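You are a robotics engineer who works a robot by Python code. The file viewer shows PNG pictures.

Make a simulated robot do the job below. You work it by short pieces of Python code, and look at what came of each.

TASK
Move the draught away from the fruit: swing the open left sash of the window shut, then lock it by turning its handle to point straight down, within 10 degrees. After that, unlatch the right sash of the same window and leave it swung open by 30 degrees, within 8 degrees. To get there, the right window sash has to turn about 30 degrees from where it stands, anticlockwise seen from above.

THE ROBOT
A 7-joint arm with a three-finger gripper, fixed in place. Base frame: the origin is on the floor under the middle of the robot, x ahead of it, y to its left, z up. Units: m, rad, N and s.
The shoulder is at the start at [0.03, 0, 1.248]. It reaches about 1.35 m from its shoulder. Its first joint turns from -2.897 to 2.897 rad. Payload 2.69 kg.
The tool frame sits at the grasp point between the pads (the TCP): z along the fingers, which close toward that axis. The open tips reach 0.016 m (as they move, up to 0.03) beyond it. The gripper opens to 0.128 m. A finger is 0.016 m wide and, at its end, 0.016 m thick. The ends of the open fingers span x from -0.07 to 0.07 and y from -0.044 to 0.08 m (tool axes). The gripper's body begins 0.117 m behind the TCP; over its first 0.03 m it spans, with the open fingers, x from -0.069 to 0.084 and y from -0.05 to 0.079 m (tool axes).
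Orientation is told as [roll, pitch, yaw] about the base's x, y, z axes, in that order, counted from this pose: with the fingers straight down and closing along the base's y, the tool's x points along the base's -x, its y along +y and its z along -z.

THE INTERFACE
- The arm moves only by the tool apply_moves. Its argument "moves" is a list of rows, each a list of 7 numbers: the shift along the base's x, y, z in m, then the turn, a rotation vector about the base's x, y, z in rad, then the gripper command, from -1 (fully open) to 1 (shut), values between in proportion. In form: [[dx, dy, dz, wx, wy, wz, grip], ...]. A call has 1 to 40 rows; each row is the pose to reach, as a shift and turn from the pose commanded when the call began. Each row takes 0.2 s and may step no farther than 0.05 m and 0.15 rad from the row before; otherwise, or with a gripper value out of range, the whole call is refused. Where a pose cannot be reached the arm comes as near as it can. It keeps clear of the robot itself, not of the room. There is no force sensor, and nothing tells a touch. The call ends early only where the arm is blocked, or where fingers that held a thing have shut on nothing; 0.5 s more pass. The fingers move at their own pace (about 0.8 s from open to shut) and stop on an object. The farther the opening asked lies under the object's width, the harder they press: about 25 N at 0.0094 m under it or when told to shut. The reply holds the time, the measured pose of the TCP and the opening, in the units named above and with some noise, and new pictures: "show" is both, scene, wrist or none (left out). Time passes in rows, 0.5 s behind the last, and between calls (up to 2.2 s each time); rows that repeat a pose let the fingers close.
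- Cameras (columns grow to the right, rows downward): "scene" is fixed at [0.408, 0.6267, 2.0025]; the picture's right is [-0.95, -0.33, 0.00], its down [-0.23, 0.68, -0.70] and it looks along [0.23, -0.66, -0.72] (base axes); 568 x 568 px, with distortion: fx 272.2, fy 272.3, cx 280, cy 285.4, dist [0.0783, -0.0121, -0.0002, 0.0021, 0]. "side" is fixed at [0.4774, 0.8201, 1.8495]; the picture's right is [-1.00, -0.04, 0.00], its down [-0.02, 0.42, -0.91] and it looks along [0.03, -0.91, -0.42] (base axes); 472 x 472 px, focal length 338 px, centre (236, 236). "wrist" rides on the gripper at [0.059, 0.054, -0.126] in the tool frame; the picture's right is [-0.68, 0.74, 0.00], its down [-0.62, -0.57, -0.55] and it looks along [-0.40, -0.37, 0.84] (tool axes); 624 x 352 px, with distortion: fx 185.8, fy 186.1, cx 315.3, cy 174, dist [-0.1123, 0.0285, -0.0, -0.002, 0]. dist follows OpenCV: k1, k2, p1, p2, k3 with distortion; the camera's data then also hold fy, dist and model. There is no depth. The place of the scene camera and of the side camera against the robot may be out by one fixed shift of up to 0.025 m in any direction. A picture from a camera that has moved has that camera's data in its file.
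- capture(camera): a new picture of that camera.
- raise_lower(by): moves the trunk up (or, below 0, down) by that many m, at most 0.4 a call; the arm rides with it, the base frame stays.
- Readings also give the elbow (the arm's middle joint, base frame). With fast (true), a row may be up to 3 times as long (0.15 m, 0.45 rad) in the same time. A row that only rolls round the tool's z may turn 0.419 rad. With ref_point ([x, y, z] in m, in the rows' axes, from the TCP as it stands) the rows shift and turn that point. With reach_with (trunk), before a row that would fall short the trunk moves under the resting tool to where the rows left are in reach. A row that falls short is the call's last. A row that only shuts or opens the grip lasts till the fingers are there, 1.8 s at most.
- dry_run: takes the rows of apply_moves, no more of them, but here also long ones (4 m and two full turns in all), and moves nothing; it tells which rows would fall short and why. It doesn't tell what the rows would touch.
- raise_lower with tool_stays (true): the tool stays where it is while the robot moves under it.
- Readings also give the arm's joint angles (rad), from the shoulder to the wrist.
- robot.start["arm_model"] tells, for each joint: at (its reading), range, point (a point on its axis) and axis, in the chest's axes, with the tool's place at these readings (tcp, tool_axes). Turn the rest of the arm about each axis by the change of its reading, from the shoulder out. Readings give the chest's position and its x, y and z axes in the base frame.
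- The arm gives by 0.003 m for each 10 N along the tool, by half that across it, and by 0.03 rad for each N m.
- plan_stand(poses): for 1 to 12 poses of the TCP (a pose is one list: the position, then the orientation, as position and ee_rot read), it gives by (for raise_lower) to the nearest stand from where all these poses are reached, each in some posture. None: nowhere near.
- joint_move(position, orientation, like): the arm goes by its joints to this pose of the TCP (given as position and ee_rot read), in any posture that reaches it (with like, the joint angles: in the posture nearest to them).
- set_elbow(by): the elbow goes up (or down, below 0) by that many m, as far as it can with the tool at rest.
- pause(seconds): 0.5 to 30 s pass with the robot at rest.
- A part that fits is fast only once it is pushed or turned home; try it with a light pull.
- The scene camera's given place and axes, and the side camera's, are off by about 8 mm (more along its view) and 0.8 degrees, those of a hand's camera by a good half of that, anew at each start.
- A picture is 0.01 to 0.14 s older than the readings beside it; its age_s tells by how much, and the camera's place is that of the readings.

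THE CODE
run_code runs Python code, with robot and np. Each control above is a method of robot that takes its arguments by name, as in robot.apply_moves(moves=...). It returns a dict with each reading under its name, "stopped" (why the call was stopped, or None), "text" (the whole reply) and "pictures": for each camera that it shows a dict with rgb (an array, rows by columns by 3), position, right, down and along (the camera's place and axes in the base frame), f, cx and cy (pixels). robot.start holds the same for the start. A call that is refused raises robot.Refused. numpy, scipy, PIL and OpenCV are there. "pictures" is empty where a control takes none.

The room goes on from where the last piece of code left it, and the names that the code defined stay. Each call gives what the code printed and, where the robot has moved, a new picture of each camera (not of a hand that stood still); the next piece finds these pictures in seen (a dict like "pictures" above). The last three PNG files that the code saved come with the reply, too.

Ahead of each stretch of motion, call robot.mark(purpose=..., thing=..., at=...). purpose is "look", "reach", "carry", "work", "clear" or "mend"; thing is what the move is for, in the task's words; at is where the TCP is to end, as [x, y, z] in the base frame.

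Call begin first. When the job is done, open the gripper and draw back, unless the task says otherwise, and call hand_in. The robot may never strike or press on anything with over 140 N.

Request:
begin()

```text
The code runs in /workdir/runs/start0.
time: 0.0
position: [0.6489, 0.2542, 1.5968]
ee_rot: [0.0, 0.0, -0.001]
opening: 0.128
joint angles: [-0.391, 0.26, -0.061, 1.258, 0.0, 1.684, 0.389]
elbow: [0.1873, 0.0641, 1.7759]
trunk travel left (down, up): [-0.195, 0.155]
chest position: [-0.0003, 0.0009, 1.2476]
chest axes: [[1.0, 0.0004, -0.0001], [-0.0004, 1.0, -0.0001], [0.0001, 0.0001, 1.0]]
at 0 s; pictures: scene, wrist, side
```

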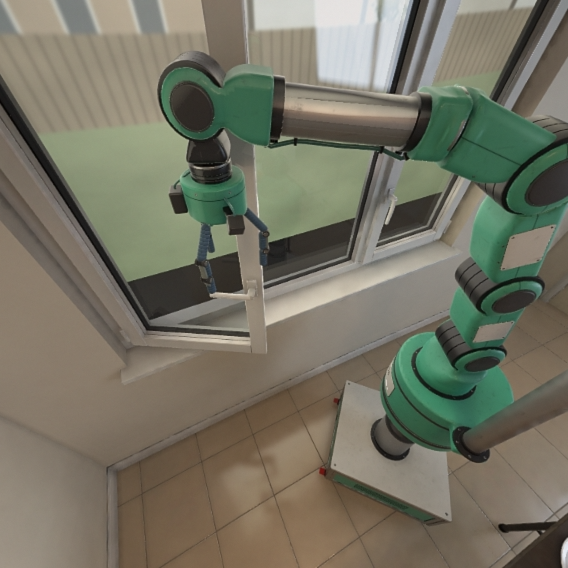

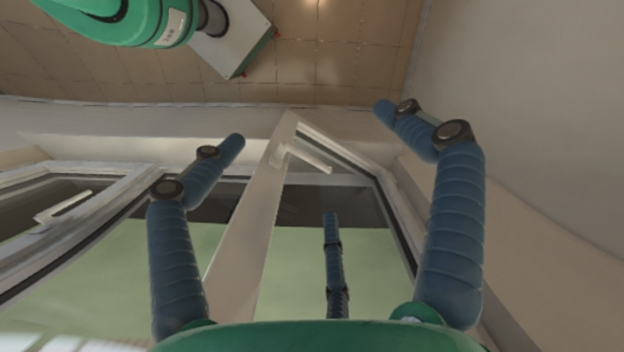

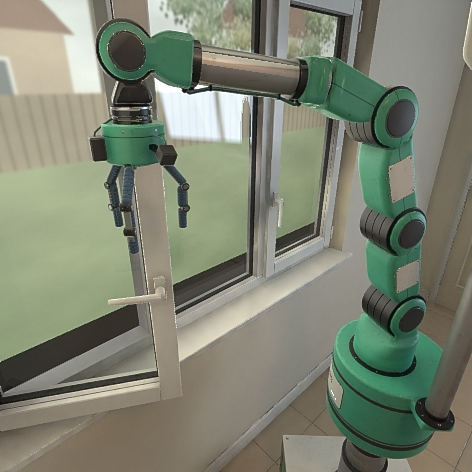

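```python
import cv2, json
from PIL import Image
S=robot.start
print(S.keys())
for k,v in S.items():
    if k not in('pictures','text'): print(k,v)
for c,p in S['pictures'].items():
    print(c,{k:(v if k!='rgb' else v.shape) for k,v in p.items()})
def big(p,name,box=None,s=2):
    im=p['rgb']
    if box is not None:
        x0,y0,x1,y1=box; im=im[y0:y1,x0:x1]
    im=cv2.resize(np.ascontiguousarray(im),None,fx=s,fy=s,interpolation=cv2.INTER_CUBIC)
    Image.fromarray(im).save(name)
for c in S['pictures']: big(S['pictures'][c],c+'0.png',s=2.5)
```

```text
dict_keys(['stopped', 'text', 'time', 'position', 'ee_rot', 'opening', 'joint angles', 'elbow', 'trunk travel left (down, up)', 'chest position', 'chest axes', 'pictures', 'arm_model'])
stopped None
time 0.0
position [0.6489, 0.2542, 1.5968]
ee_rot [0.0, 0.0, -0.001]
opening 0.128
joint angles [-0.391, 0.26, -0.061, 1.258, 0.0, 1.684, 0.389]
elbow [0.1873, 0.0641, 1.7759]
trunk travel left (down, up) [-0.195, 0.155]
chest position [-0.0003, 0.0009, 1.2476]
chest axes [[1.0, 0.0004, -0.0001], [-0.0004, 1.0, -0.0001], [0.0001, 0.0001, 1.0]]
arm_model {'at': [-0.39008, 0.25953, -0.06039, 1.25768, 0.0, 1.68477, 0.38973], 'range': [[-2.86234, 2.86234], [-1.46608, 2.05949], [-0.45379, 1.65806], [0.03491, 2.56563], [-2.86234, 2.86234], [-2.00713, 2.00713], [-3.00197, 3.00197]], 'point': [[0.0299, -0.0001, -0.1777], [0.0299, -0.0001, 0.0003], [0.0953, 0.0268, 0.2667], [0.1865, 0.0643, 0.5279], [0.3313, 0.1239, 0.5912], [0.6492, 0.2546, 0.6306], [0.6492, 0.2546, 0.5606]], 'axis': [[0.0001, 0.0001, -1.0], [-0.3803, 0.9248, 0.0], [-0.3803, 0.9248, 0.0], [-0.3803, 0.9248, 0.0], [0.9188, 0.3779, 0.1139], [-0.3803, 0.9249, 0.0], [0.0002, 0.0, -1.0]], 'slides': [False, False, False, False, False, False, False], 'tcp': [0.6493, 0.2546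, 0.3506], 'tool_axes': [[-1.0, -0.0004, -0.0002], [-0.0004, 1.0, 0.0], [0.0002, 0.0, -1.0]]}
scene {'position': array([0.408 , 0.6267, 2.0025]), 'right': array([-0.9455, -0.3256,  0.    ]), 'down': array([-0.2338,  0.6787, -0.6962]), 'along': array([ 0.2267, -0.6583, -0.7178]), 'f': 272.2, 'cx': 280.0, 'cy': 285.4, 'fy': 272.3, 'dist': array([ 0.0783, -0.0121, -0.0002,  0.0021,  0.    ]), 'model': 'radial', 'age_s': 0.062, 'rgb': (568, 568, 3)}
wrist {'position': array([0.5901, 0.3088, 1.7241]), 'right': array([6.756e-01, 7.373e-01, 1.000e-04]), 'down': array([ 0.6165, -0.5651,  0.5483]), 'along': array([ 0.4043, -0.3703, -0.8363]), 'f': 185.8, 'cx': 315.3, 'cy': 174.0, 'fy': 186.1, 'dist': array([-0.1123,  0.0285, -0.    , -0.002 ,  0.    ]), 'model': 'radial', 'age_s': 0.044, 'rgb': (352, 624, 3)}
side {'position': array([0.4774, 0.8201, 1.8495]), 'right': array([-0.9993, -0.0371,  0.    ]), 'down': array([-0.0157,  0.4234, -0.9058]), 'along': array([ 0.0336, -0.9052, -0.4237]), 'f': 337.5, 'cx': 236.0, 'cy': 236.0, 'age_s': 0.098, 'rgb': (472, 472, 3)}
at 0 s; pictures: scene0.png, wrist0.png, side0.png
```

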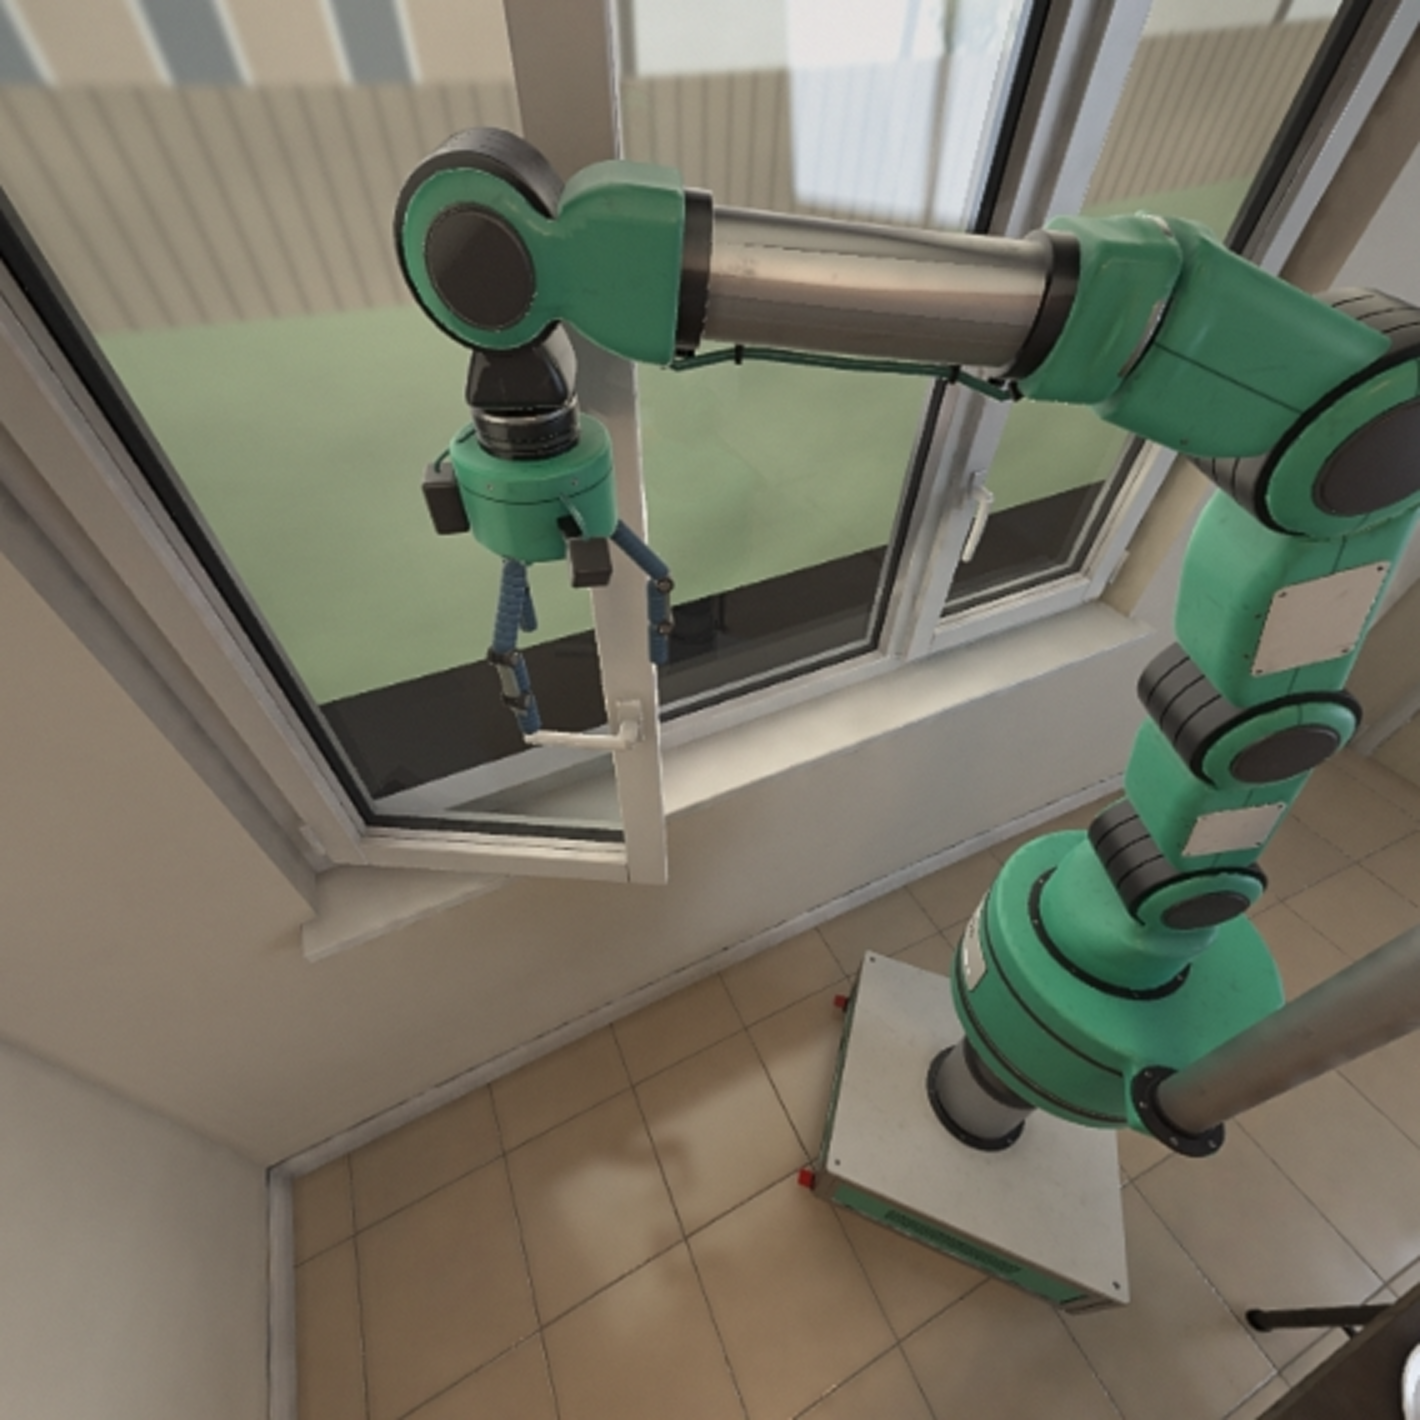

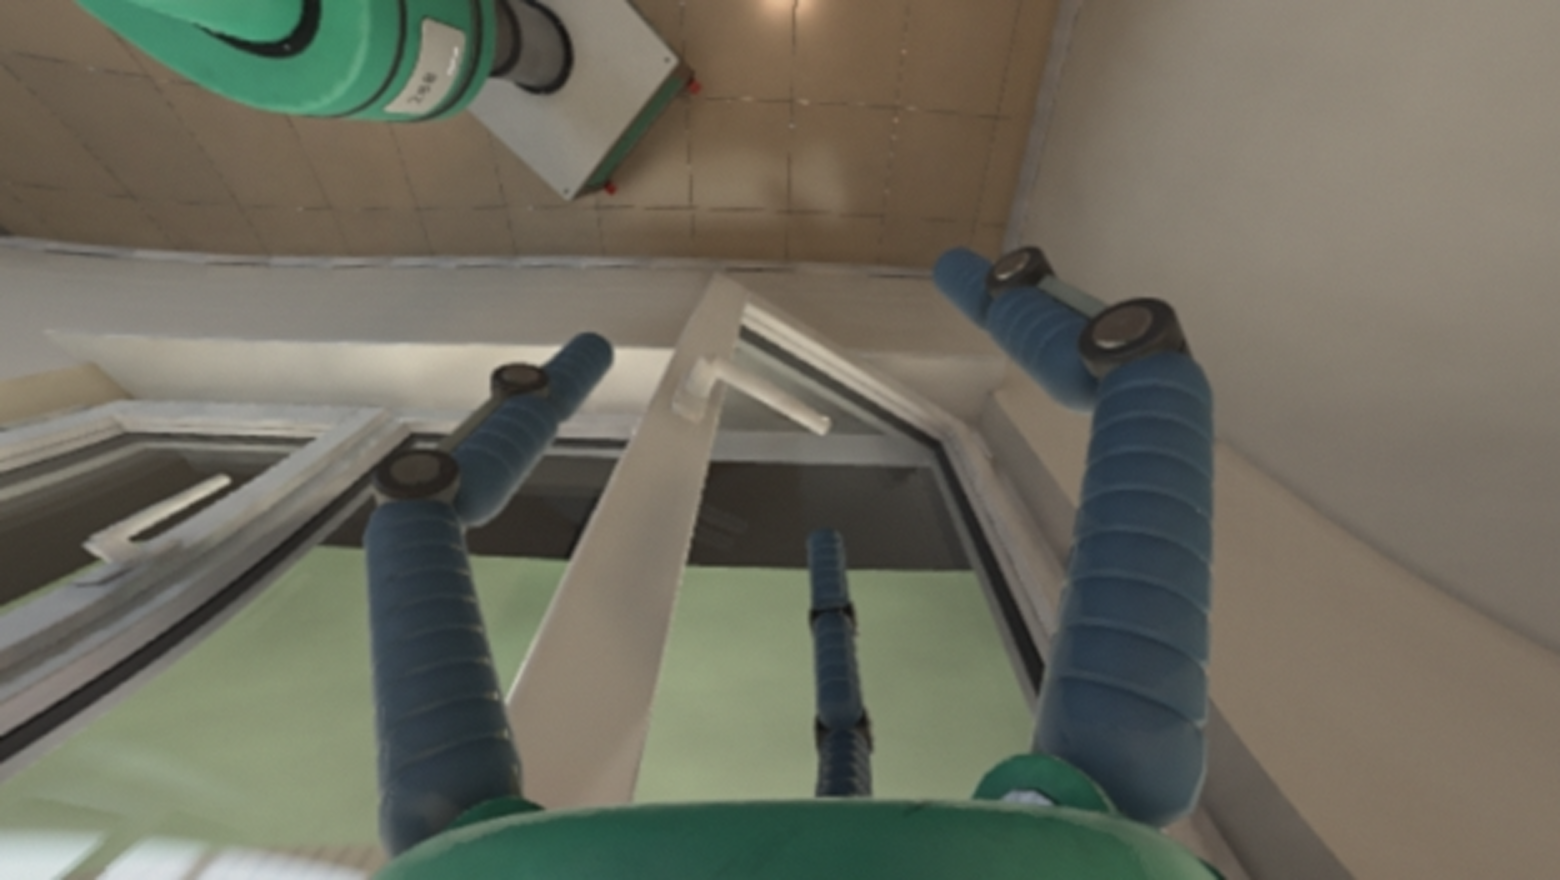

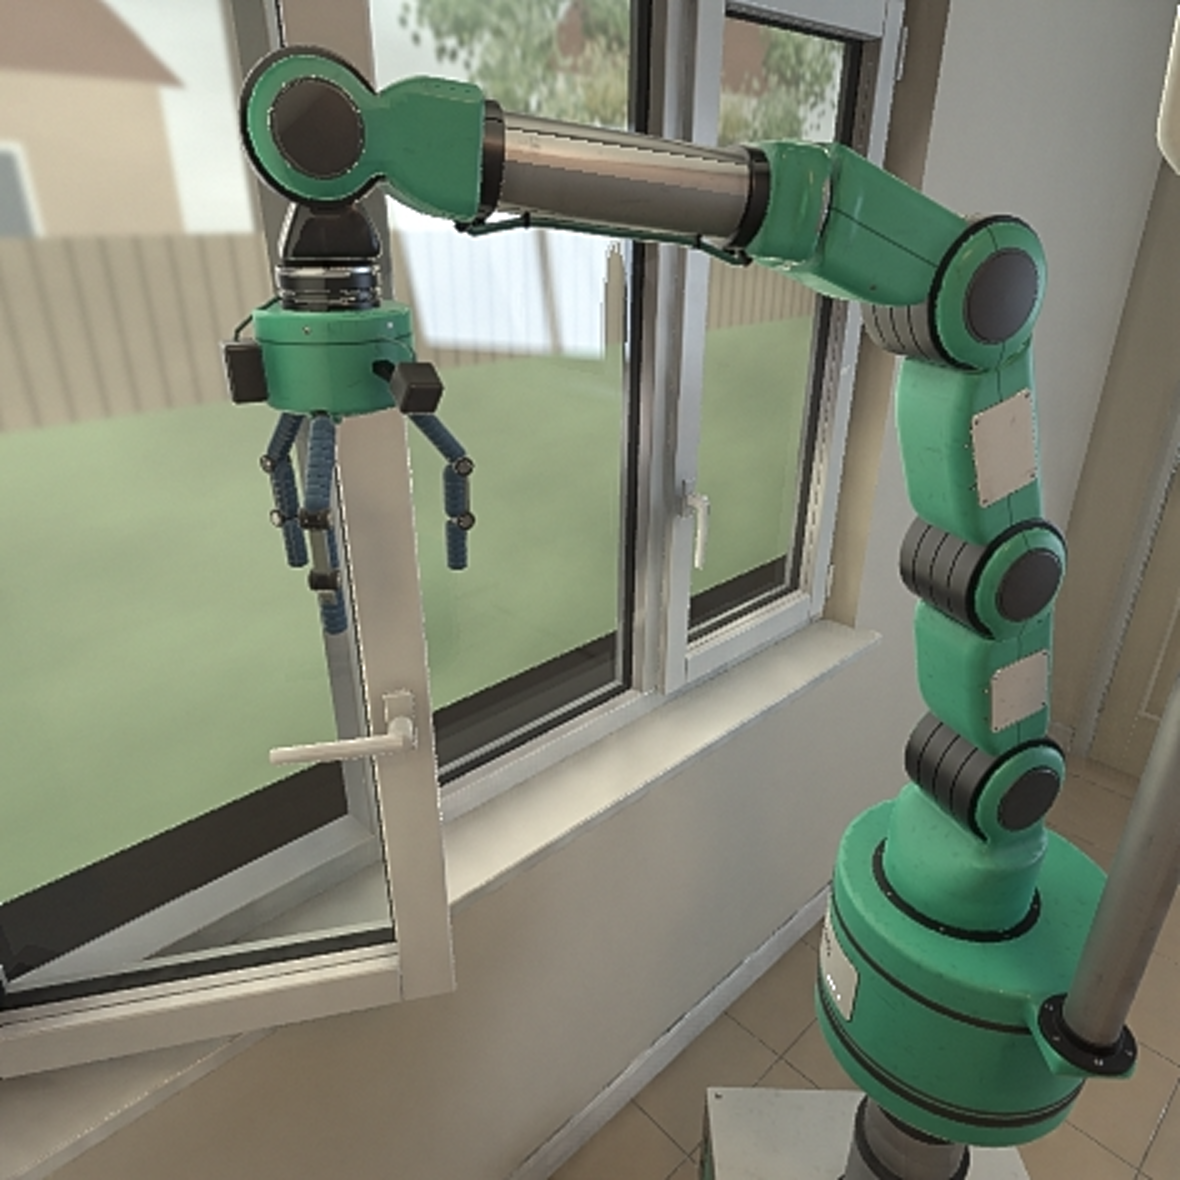

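```python
P0=S['pictures']
def avgcap(cam,n=6):
    ims=[];
    for i in range(n):
        r=robot.capture(camera=cam); p=r['pictures'][cam]; ims.append(p['rgb'].astype(float))
    p=dict(p); p['rgb']=np.clip(np.mean(ims,0),0,255).astype(np.uint8); return p
def zoom(p,box,s=8,name=None,step=10,pts=None,gain=None):
    x0,y0,x1,y1=box
    im=np.ascontiguousarray(p['rgb'][y0:y1,x0:x1])
    if gain:
        lo,hi=np.percentile(im,1),np.percentile(im,99.7)
        im=np.clip((im.astype(float)-lo)/(hi-lo)*255,0,255).astype(np.uint8)
    im=cv2.resize(im,None,fx=s,fy=s,interpolation=cv2.INTER_CUBIC)
    for x in range((x0//step+1)*step,x1,step):
        X=int((x-x0+0.5)*s); cv2.line(im,(X,0),(X,8),(255,255,0),1); cv2.putText(im,str(x),(X-12,20),0,0.4,(255,255,0),1)
    for y in range((y0//step+1)*step,y1,step):
        Y=int((y-y0+0.5)*s); cv2.line(im,(0,Y),(8,Y),(255,255,0),1); cv2.putText(im,str(y),(10,Y+4),0,0.4,(255,255,0),1)
    for x in range((x0//step+1)*step,x1,step):
        for y in range((y0//step+1)*step,y1,step):
            cv2.circle(im,(int((x-x0+0.5)*s),int((y-y0+0.5)*s)),1,(255,255,0),-1)
    if pts is not None:
        for q in pts:
            cv2.circle(im,(int((q[0]-x0+0.5)*s),int((q[1]-y0+0.5)*s)),2,(255,0,0),-1)
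    if name: Image.fromarray(im).save(name)
    return im
def K(p): return np.array([[p['f'],0,p['cx']],[0,p.get('fy',p['f']),p['cy']],[0,0,1.]])
def Rc(p):
    R=np.array([p['right'],p['down'],p['along']]).T
    u,s,vt=np.linalg.svd(R); return u@vt
def ray(p,uv):
    d=np.array(p.get('dist',np.zeros(5)),float)
    x=cv2.undistortPointsIter(np.array([[uv]],float),K(p),d,None,None,(3,100,1e-9))[0,0]
    v=Rc(p)@np.array([x[0],x[1],1]); return np.array(p['position'],float),v/np.linalg.norm(v)
def proj(p,X):
    X=np.atleast_2d(np.array(X,float)); Xc=(X-p['position'])@Rc(p)
    d=np.array(p.get('dist',np.zeros(5)),float)
    return cv2.projectPoints(Xc,np.zeros(3),np.zeros(3),K(p),d)[0][:,0]
def tri(obs):
    A=np.zeros((3,3));b=np.zeros(3)
    for p,uv in obs:
        o,v=ray(p,uv);M=np.eye(3)-np.outer(v,v);A+=M;b+=M@o
    X=np.linalg.solve(A,b)
    return X,[np.round(proj(p,X)[0]-uv,1) for p,uv in obs]
def onz(p,uv,z):
    o,v=ray(p,uv);return o+v*(z-o[2])/v[2]
np.set_printoptions(precision=4,suppress=True)
A0={c:avgcap(c) for c in P0}
print(A0['wrist']['position'],A0['wrist']['along'])
zoom(A0['scene'],(195,260,295,365),9,'a.png',gain=1)
zoom(A0['side'],(95,260,205,415),7,'b.png',gain=1)
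zoom(A0['wrist'],(250,100,350,190),9,'c.png',gain=1)
```

```text
[0.5901 0.3088 1.7241] [ 0.4043 -0.3703 -0.8363]
at 0 s; pictures: a.png, b.png, c.png
```

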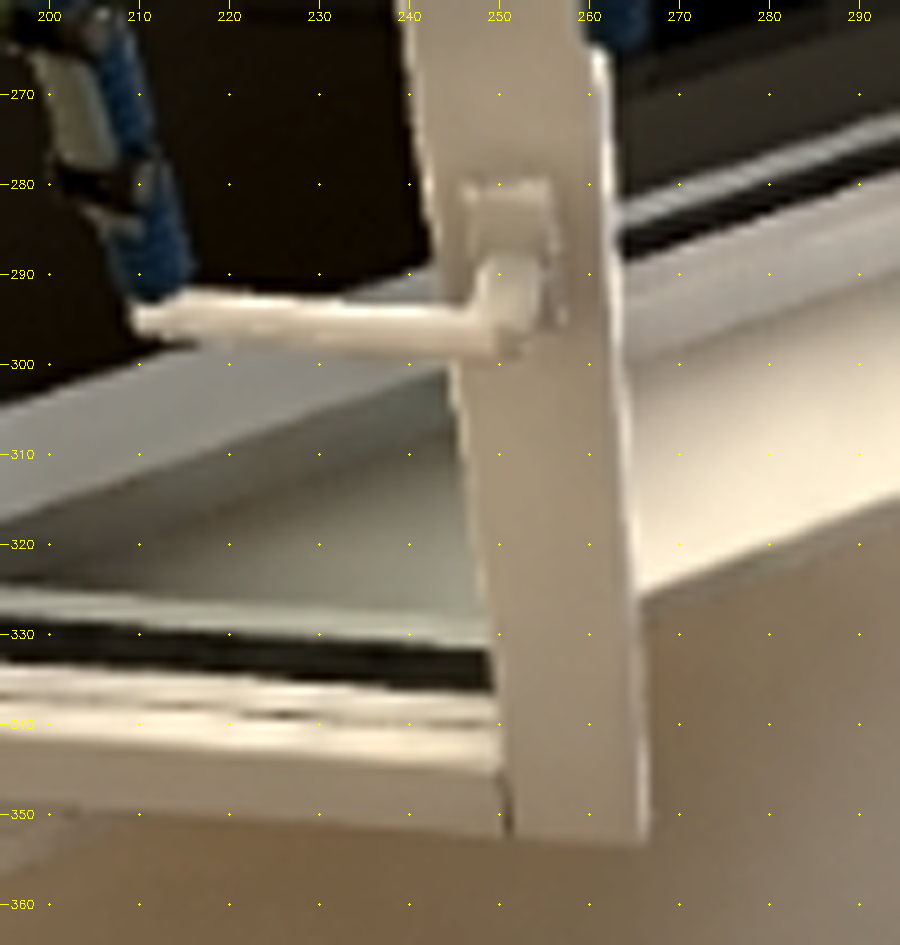

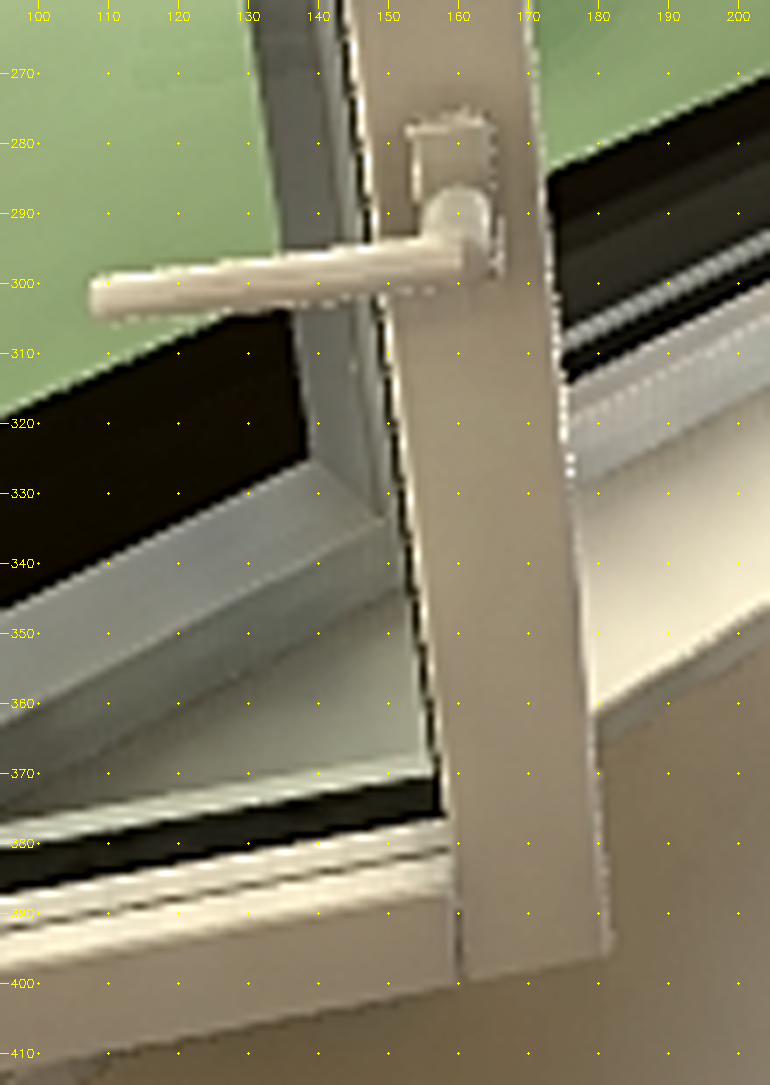

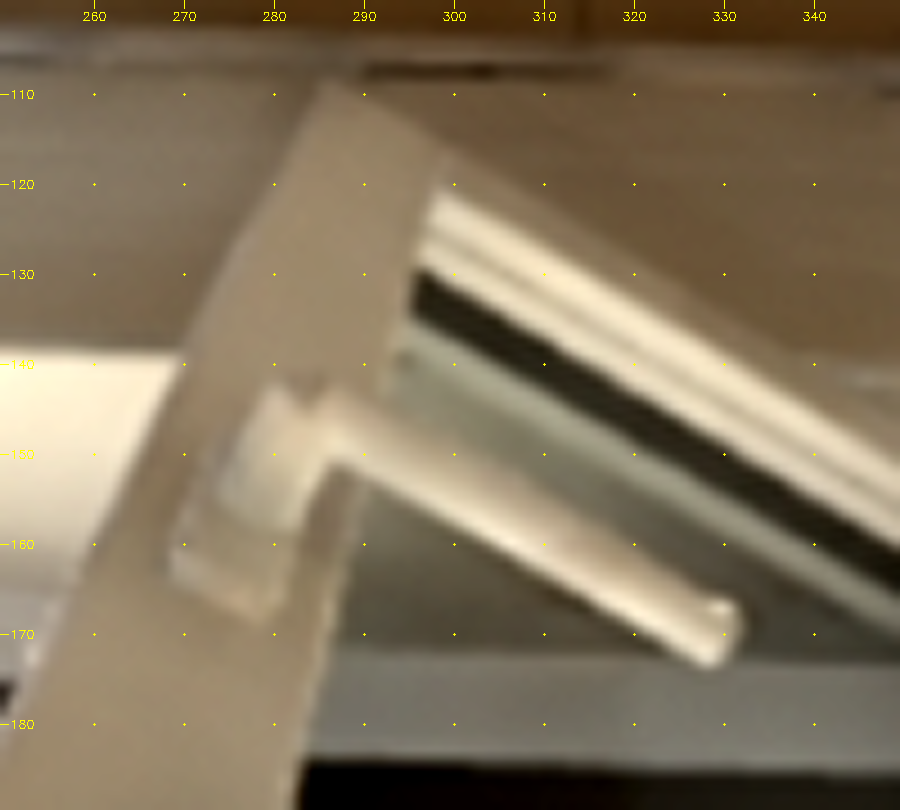

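```python
zoom(A0['scene'],(345,175,470,280),9,'a.png',gain=1)
zoom(A0['side'],(240,180,360,295),9,'b.png',gain=1)
zoom(A0['wrist'],(5,120,185,250),7,'c.png',gain=1)
```

```text
at 0 s; pictures: a.png, b.png, c.png
```

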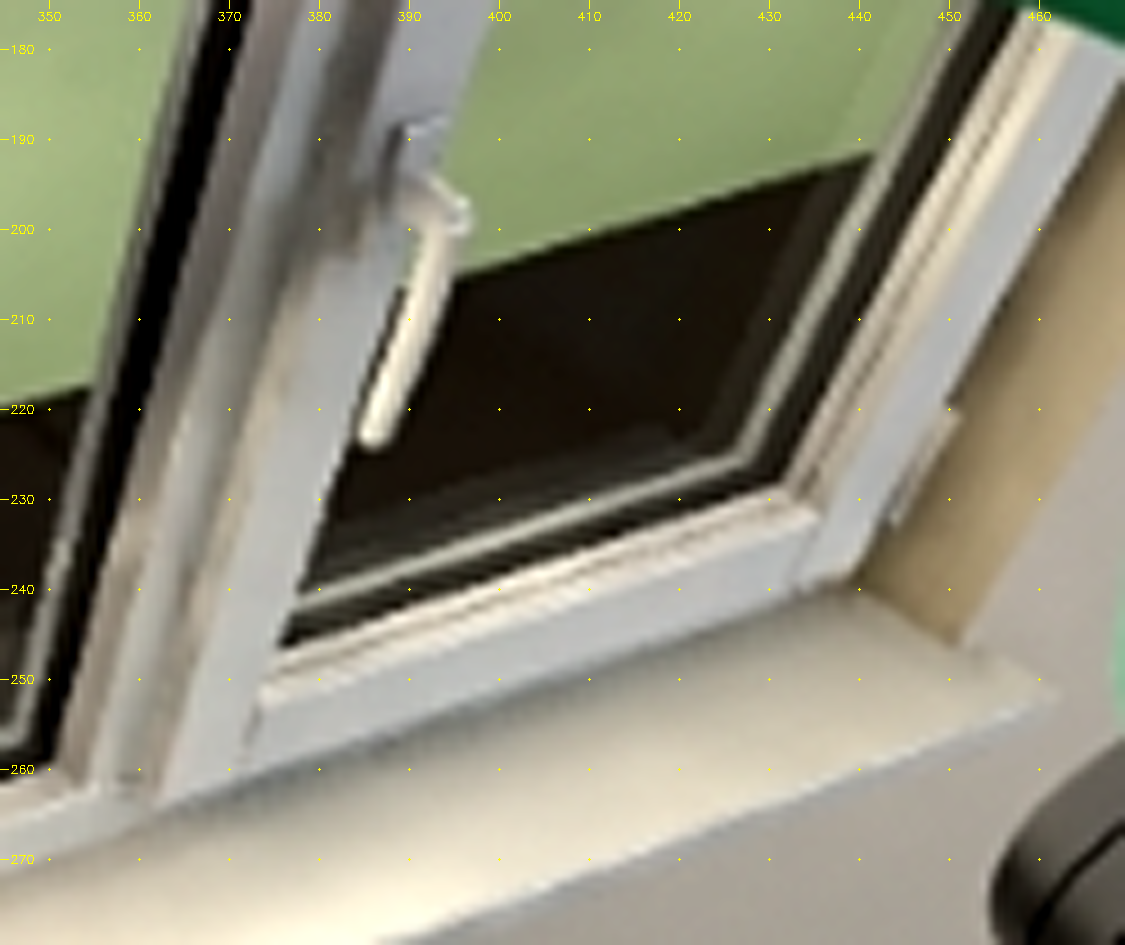

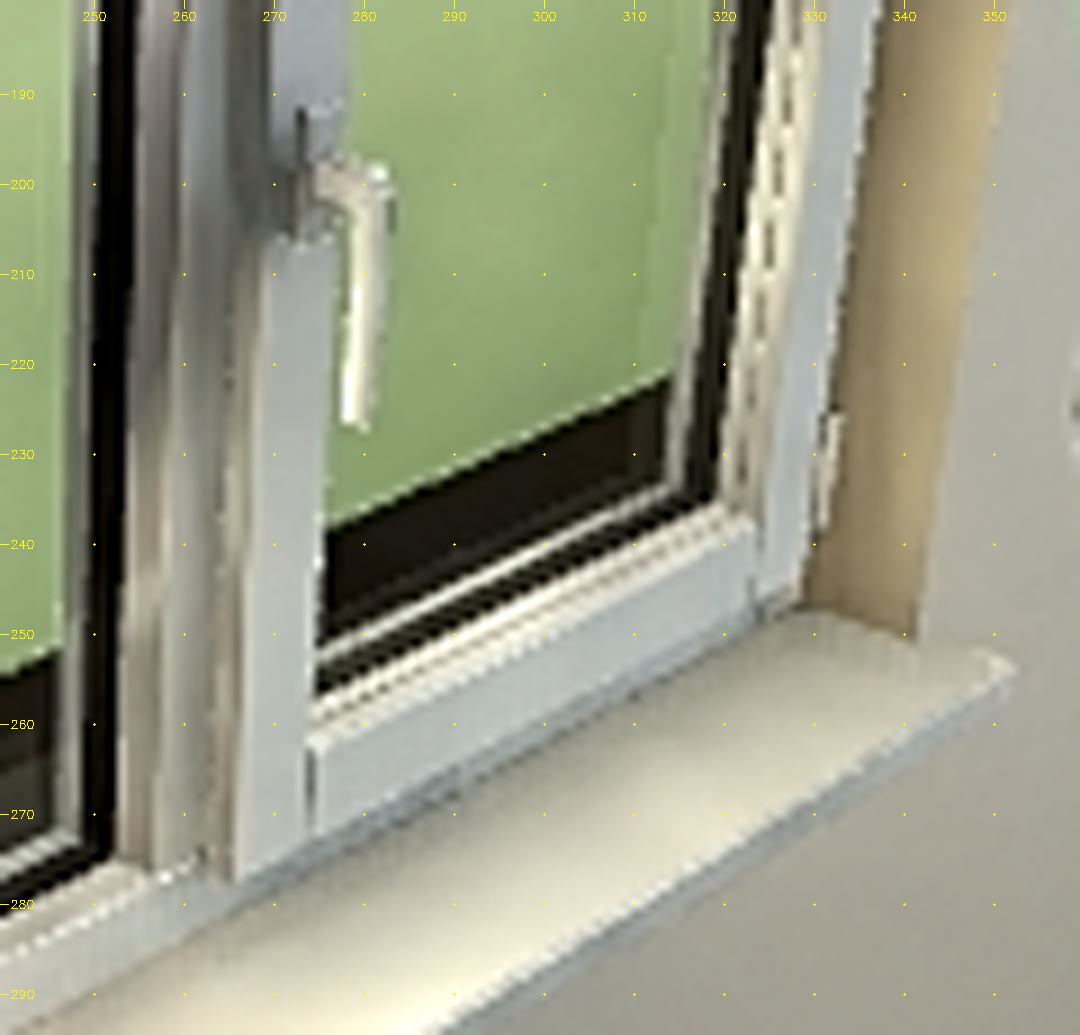

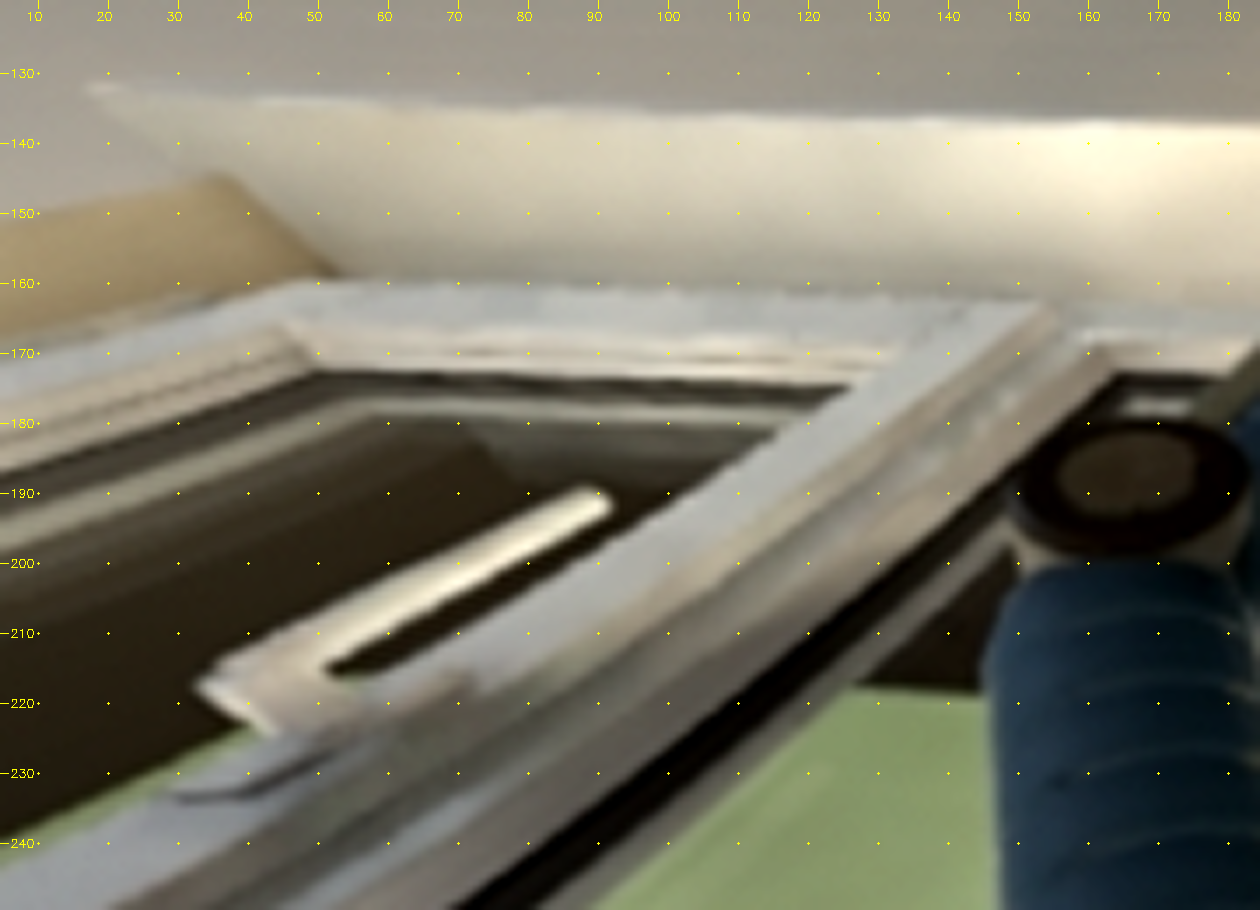

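```python
zoom(A0['scene'],(100,295,200,395),9,'a.png',gain=1)
zoom(A0['side'],(250,0,390,110),8,'b.png',gain=1)
zoom(A0['wrist'],(340,130,450,230),9,'c.png',gain=1)
```

```text
at 0 s; pictures: a.png, b.png, c.png
```

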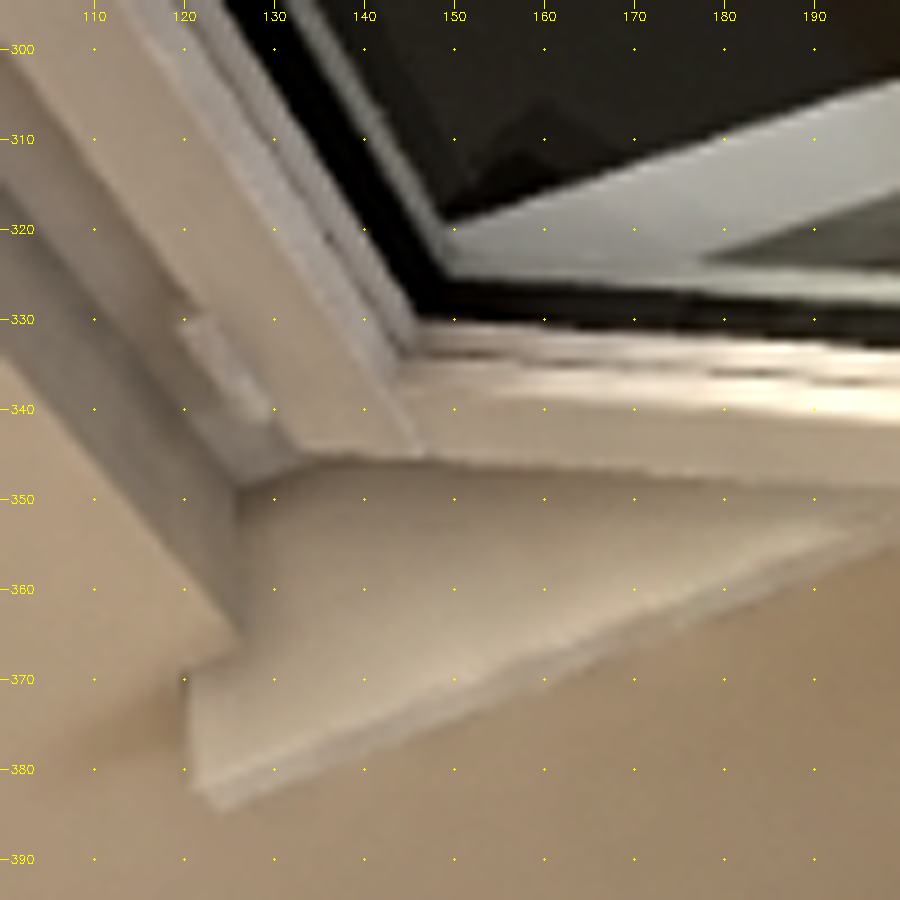

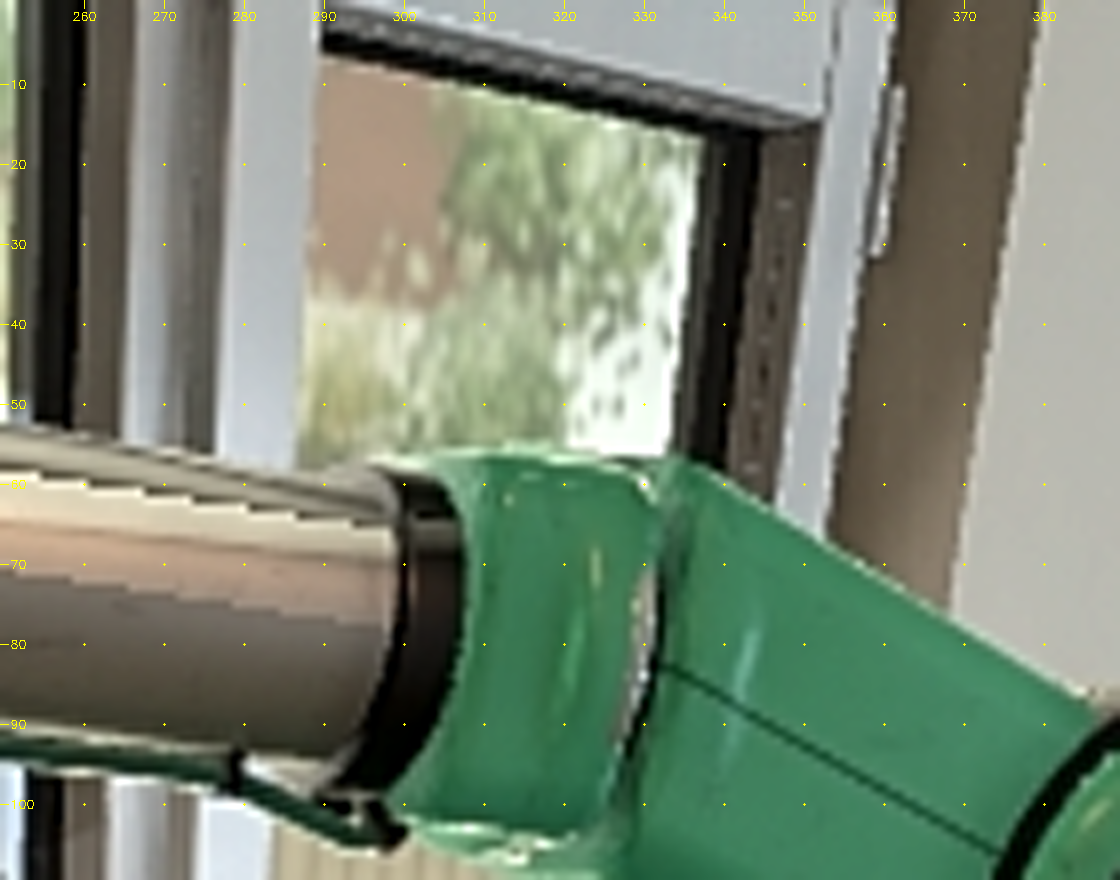

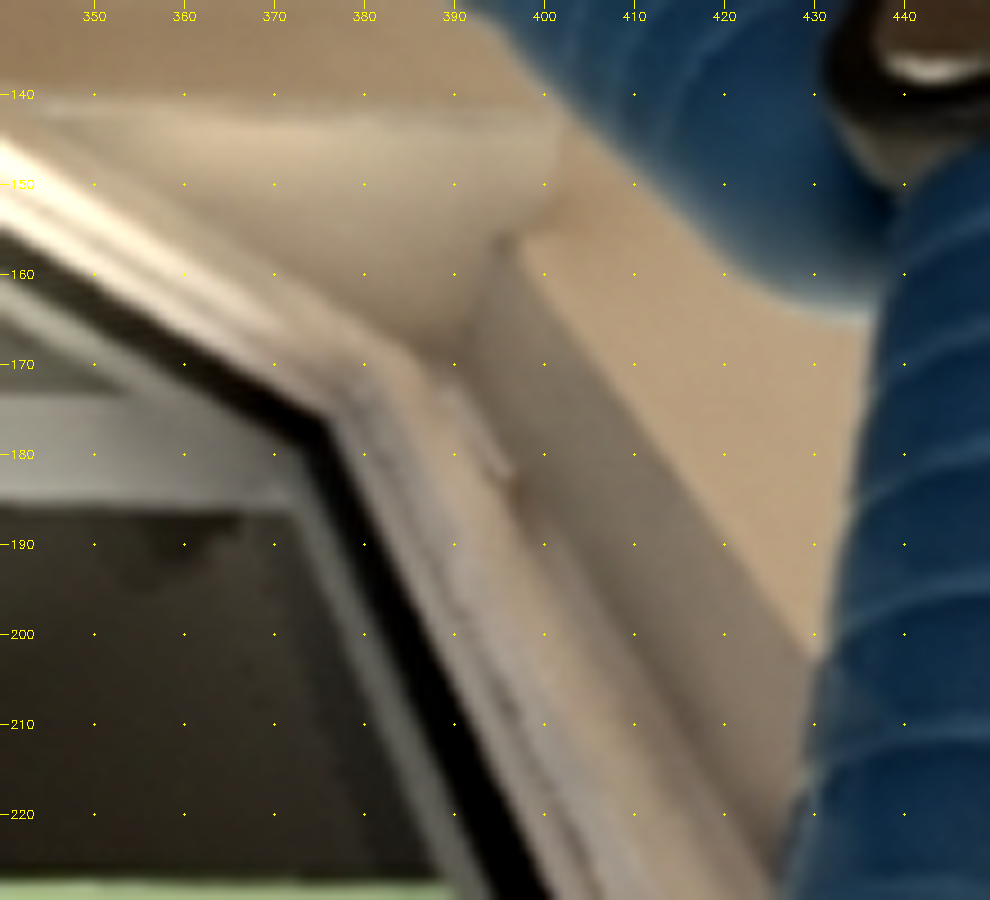

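```python
sc,sd,wr=A0['scene'],A0['side'],A0['wrist']
pts={
'L_tip':dict(scene=(209.5,294.0),side=(107.8,302.2),wrist=(330.3,170.2)),
'L_hub':dict(scene=(251,296),side=(161,296.5),wrist=(283,145)),
'L_corner':dict(scene=(266.5,353.3),side=(182,396),wrist=(286,108)),
'L_gasket':dict(scene=(249.7,336.8),side=(157.8,376.2),wrist=(296,129.3)),
'L_inner':dict(scene=(250.2,345.2),side=(159.3,386.7),wrist=(298.2,120)),
'L_roseTL':dict(scene=(246.3,281.2),side=(153,278.5),wrist=(279.5,168.5)),
'L_roseTR':dict(scene=(255.7,281),side=(164,277.3),wrist=(268.3,162.5)),
'R_tip':dict(scene=(385.8,223.3),side=(279,226.8),wrist=(90.5,190.5)),
'R_hub':dict(scene=(395.3,198.7),side=(282,200.7),wrist=(37.5,215.5)),
'R_cornerL':dict(scene=(362,264),side=(265.5,277.5),wrist=(153,162.5)),
'R_cornerR':dict(scene=(439.3,238.3),side=(328.3,245),wrist=(47,159.7)),
'R_innerR':dict(scene=(435.3,232),side=(323.8,238),wrist=(44.5,165.8)),
'R_innerL':dict(scene=(373.3,252.7),side=(274,262.7),wrist=(133.5,169)),
'R_gasketR':dict(scene=(431.5,228),side=(319.3,235.3),wrist=(50,172.5)),
'sillR':dict(scene=(461.5,251.3),side=(352.3,253.3),wrist=(16.5,132)),
'revealR':dict(scene=(451,246.3),side=(341.3,251),wrist=(37,144.3)),
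'L_hcorner':dict(scene=(133.5,344.7),wrist=(385.5,168.5)),
'L_hgasket':dict(scene=(146,330),wrist=(375.8,176)),
'L_hingeTop':dict(scene=(120.8,330.5),wrist=(395.5,182.3)),
'L_hingeBot':dict(scene=(128.7,341),wrist=(389.3,172)),
'sillL':dict(scene=(121,382),wrist=(402,142.5)),
'revealL':dict(scene=(126.5,366),wrist=(396,155.8)),
'R_hingeTop':dict(scene=(450.5,220),side=(332.7,225.7)),
'R_hingeBot':dict(scene=(443.5,232.7),side=(330.8,238),wrist=(35,162)),
'baseFR':dict(scene=(868/2.5-.3,952/2.5-.3),side=(707/2.5-.3,1088/2.5-.3),wrist=(569/2.5-.3,200/2.5-.3)),
'baseFL':dict(scene=(826/2.5-.3,1168/2.5-.3),wrist=(679/2.5-.3,62/2.5-.3)),
}
for k,v in pts.items():
    X,e=tri([(A0[c],uv) for c,uv in v.items()]); print(k,X,e)
am=S['arm_model']; ch=np.array(S['chest position'])
tcp=np.array(S['position'])
rp=[ch+np.array(q) for q in am['point']]+[tcp]+[tcp+np.array([0.072*np.sin(a),0.072*np.cos(a),-0.016]) for a in (0,2.094,-2.094)]
zoom(sc,(150,40,300,310),5,'a.png',pts=proj(sc,rp))
zoom(sd,(80,10,210,270),5,'b.png',pts=proj(sd,rp))
zoom(wr,(130,80,500,350),3,'c.png',pts=proj(wr,rp[-4:]),step=20)
```

```text
L_tip [0.7895 0.1791 1.3787] [array([-0.3,  5. ]), array([ 5.2, -2.1]), array([2.3, 6.9])]
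L_hub [0.6714 0.1477 1.3797] [array([-1.8,  5. ]), array([ 5. , -3.4]), array([1.2, 5.8])]
L_corner [0.6538 0.102  0.9872] [array([-1.4,  3.1]), array([ 4.5, -3.3]), array([1.3, 2.8])]
L_gasket [0.729  0.0864 1.0474] [array([-1. ,  3.4]), array([ 3.5, -2.9]), array([0.9, 2.8])]
L_inner [0.7135 0.1181 1.0416] [array([-1. ,  3.3]), array([ 4.8, -3.2]), array([1.8, 3.2])]
L_roseTL [0.6969 0.1155 1.4065] [array([-1.3,  4.4]), array([ 4.7, -2.2]), array([1.5, 6. ])]
L_roseTR [0.6705 0.1095 1.4083] [array([-2. ,  4.8]), array([ 4.8, -2.7]), array([0.8, 6. ])]
R_tip [ 0.3113 -0.6151  1.233 ] [array([-4. ,  3.7]), array([ 4.6, -0.9]), array([-1.8,  4.6])]
R_hub [ 0.304  -0.6235  1.3573] [array([-3.9,  4.1]), array([ 4.7, -1.1]), array([-2.2,  5.9])]
R_cornerL [ 0.3653 -0.5771  0.987 ] [array([-3.5,  3.2]), array([ 4.5, -1.8]), array([-0.3,  3. ])]
R_cornerR [-0.0355 -1.0062  0.9566] [array([-5. ,  2.3]), array([ 4.9, -1.7]), array([0.2, 2.1])]
R_innerR [ 0.01   -0.9614  1.0198] [array([-4.8,  2.8]), array([ 4.6, -1.2]), array([-1.6,  2.9])]
R_innerL [ 0.3234 -0.6318  1.0369] [array([-3.6,  3. ]), array([ 4.4, -1.5]), array([-0.4,  3. ])]
R_gasketR [ 0.0273 -1.0058  1.0154] [array([-4.6,  2.8]), array([ 4.4, -1.1]), array([-1.7,  2.9])]
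sillR [-0.1617 -0.9486  0.9293] [array([-5.2,  2.5]), array([ 4.4, -1.1]), array([-2.6,  2.4])]
revealR [-0.1101 -0.9876  0.9235] [array([-5.3,  2.7]), array([ 4.6, -1.1]), array([-2.5,  2.6])]
L_hcorner [1.1265 0.2539 1.0487] [array([4.8, 2.5]), array([2.9, 3.6])]
L_hgasket [1.0834 0.209  1.1073] [array([4.2, 2.4]), array([2.7, 3.5])]
L_hingeTop [1.1427 0.2562 1.1385] [array([4.3, 3.1]), array([2.5, 3.9])]
L_hingeBot [1.13   0.2592 1.0799] [array([4.9, 2.8]), array([2.9, 3.8])]
sillL [1.0981 0.3767 0.9999] [array([5.6, 2.2]), array([3.3, 3.5])]
revealL [1.1271 0.3214 1.0056] [array([3.6, 1.8]), array([2.1, 2.6])]
R_hingeTop [-0.1186 -1.2874  0.9516] [array([-4. , -0.5]), array([ 3.6, -0.1])]
R_hingeBot [-0.0441 -1.012   0.9937] [array([-5.1,  2.6]), array([ 4.4, -0.7]), array([-3.1,  2.9])]
baseFR [ 0.2789 -0.2284  0.3464] [array([-2.6,  1.6]), array([ 4.2, -2.1]), array([0.3, 1.3])]
baseFL [0.28   0.2382 0.3711] [array([-0.1,  0. ]), array([-0., -0.])]
at 0 s; pictures: a.png, b.png, c.png
```

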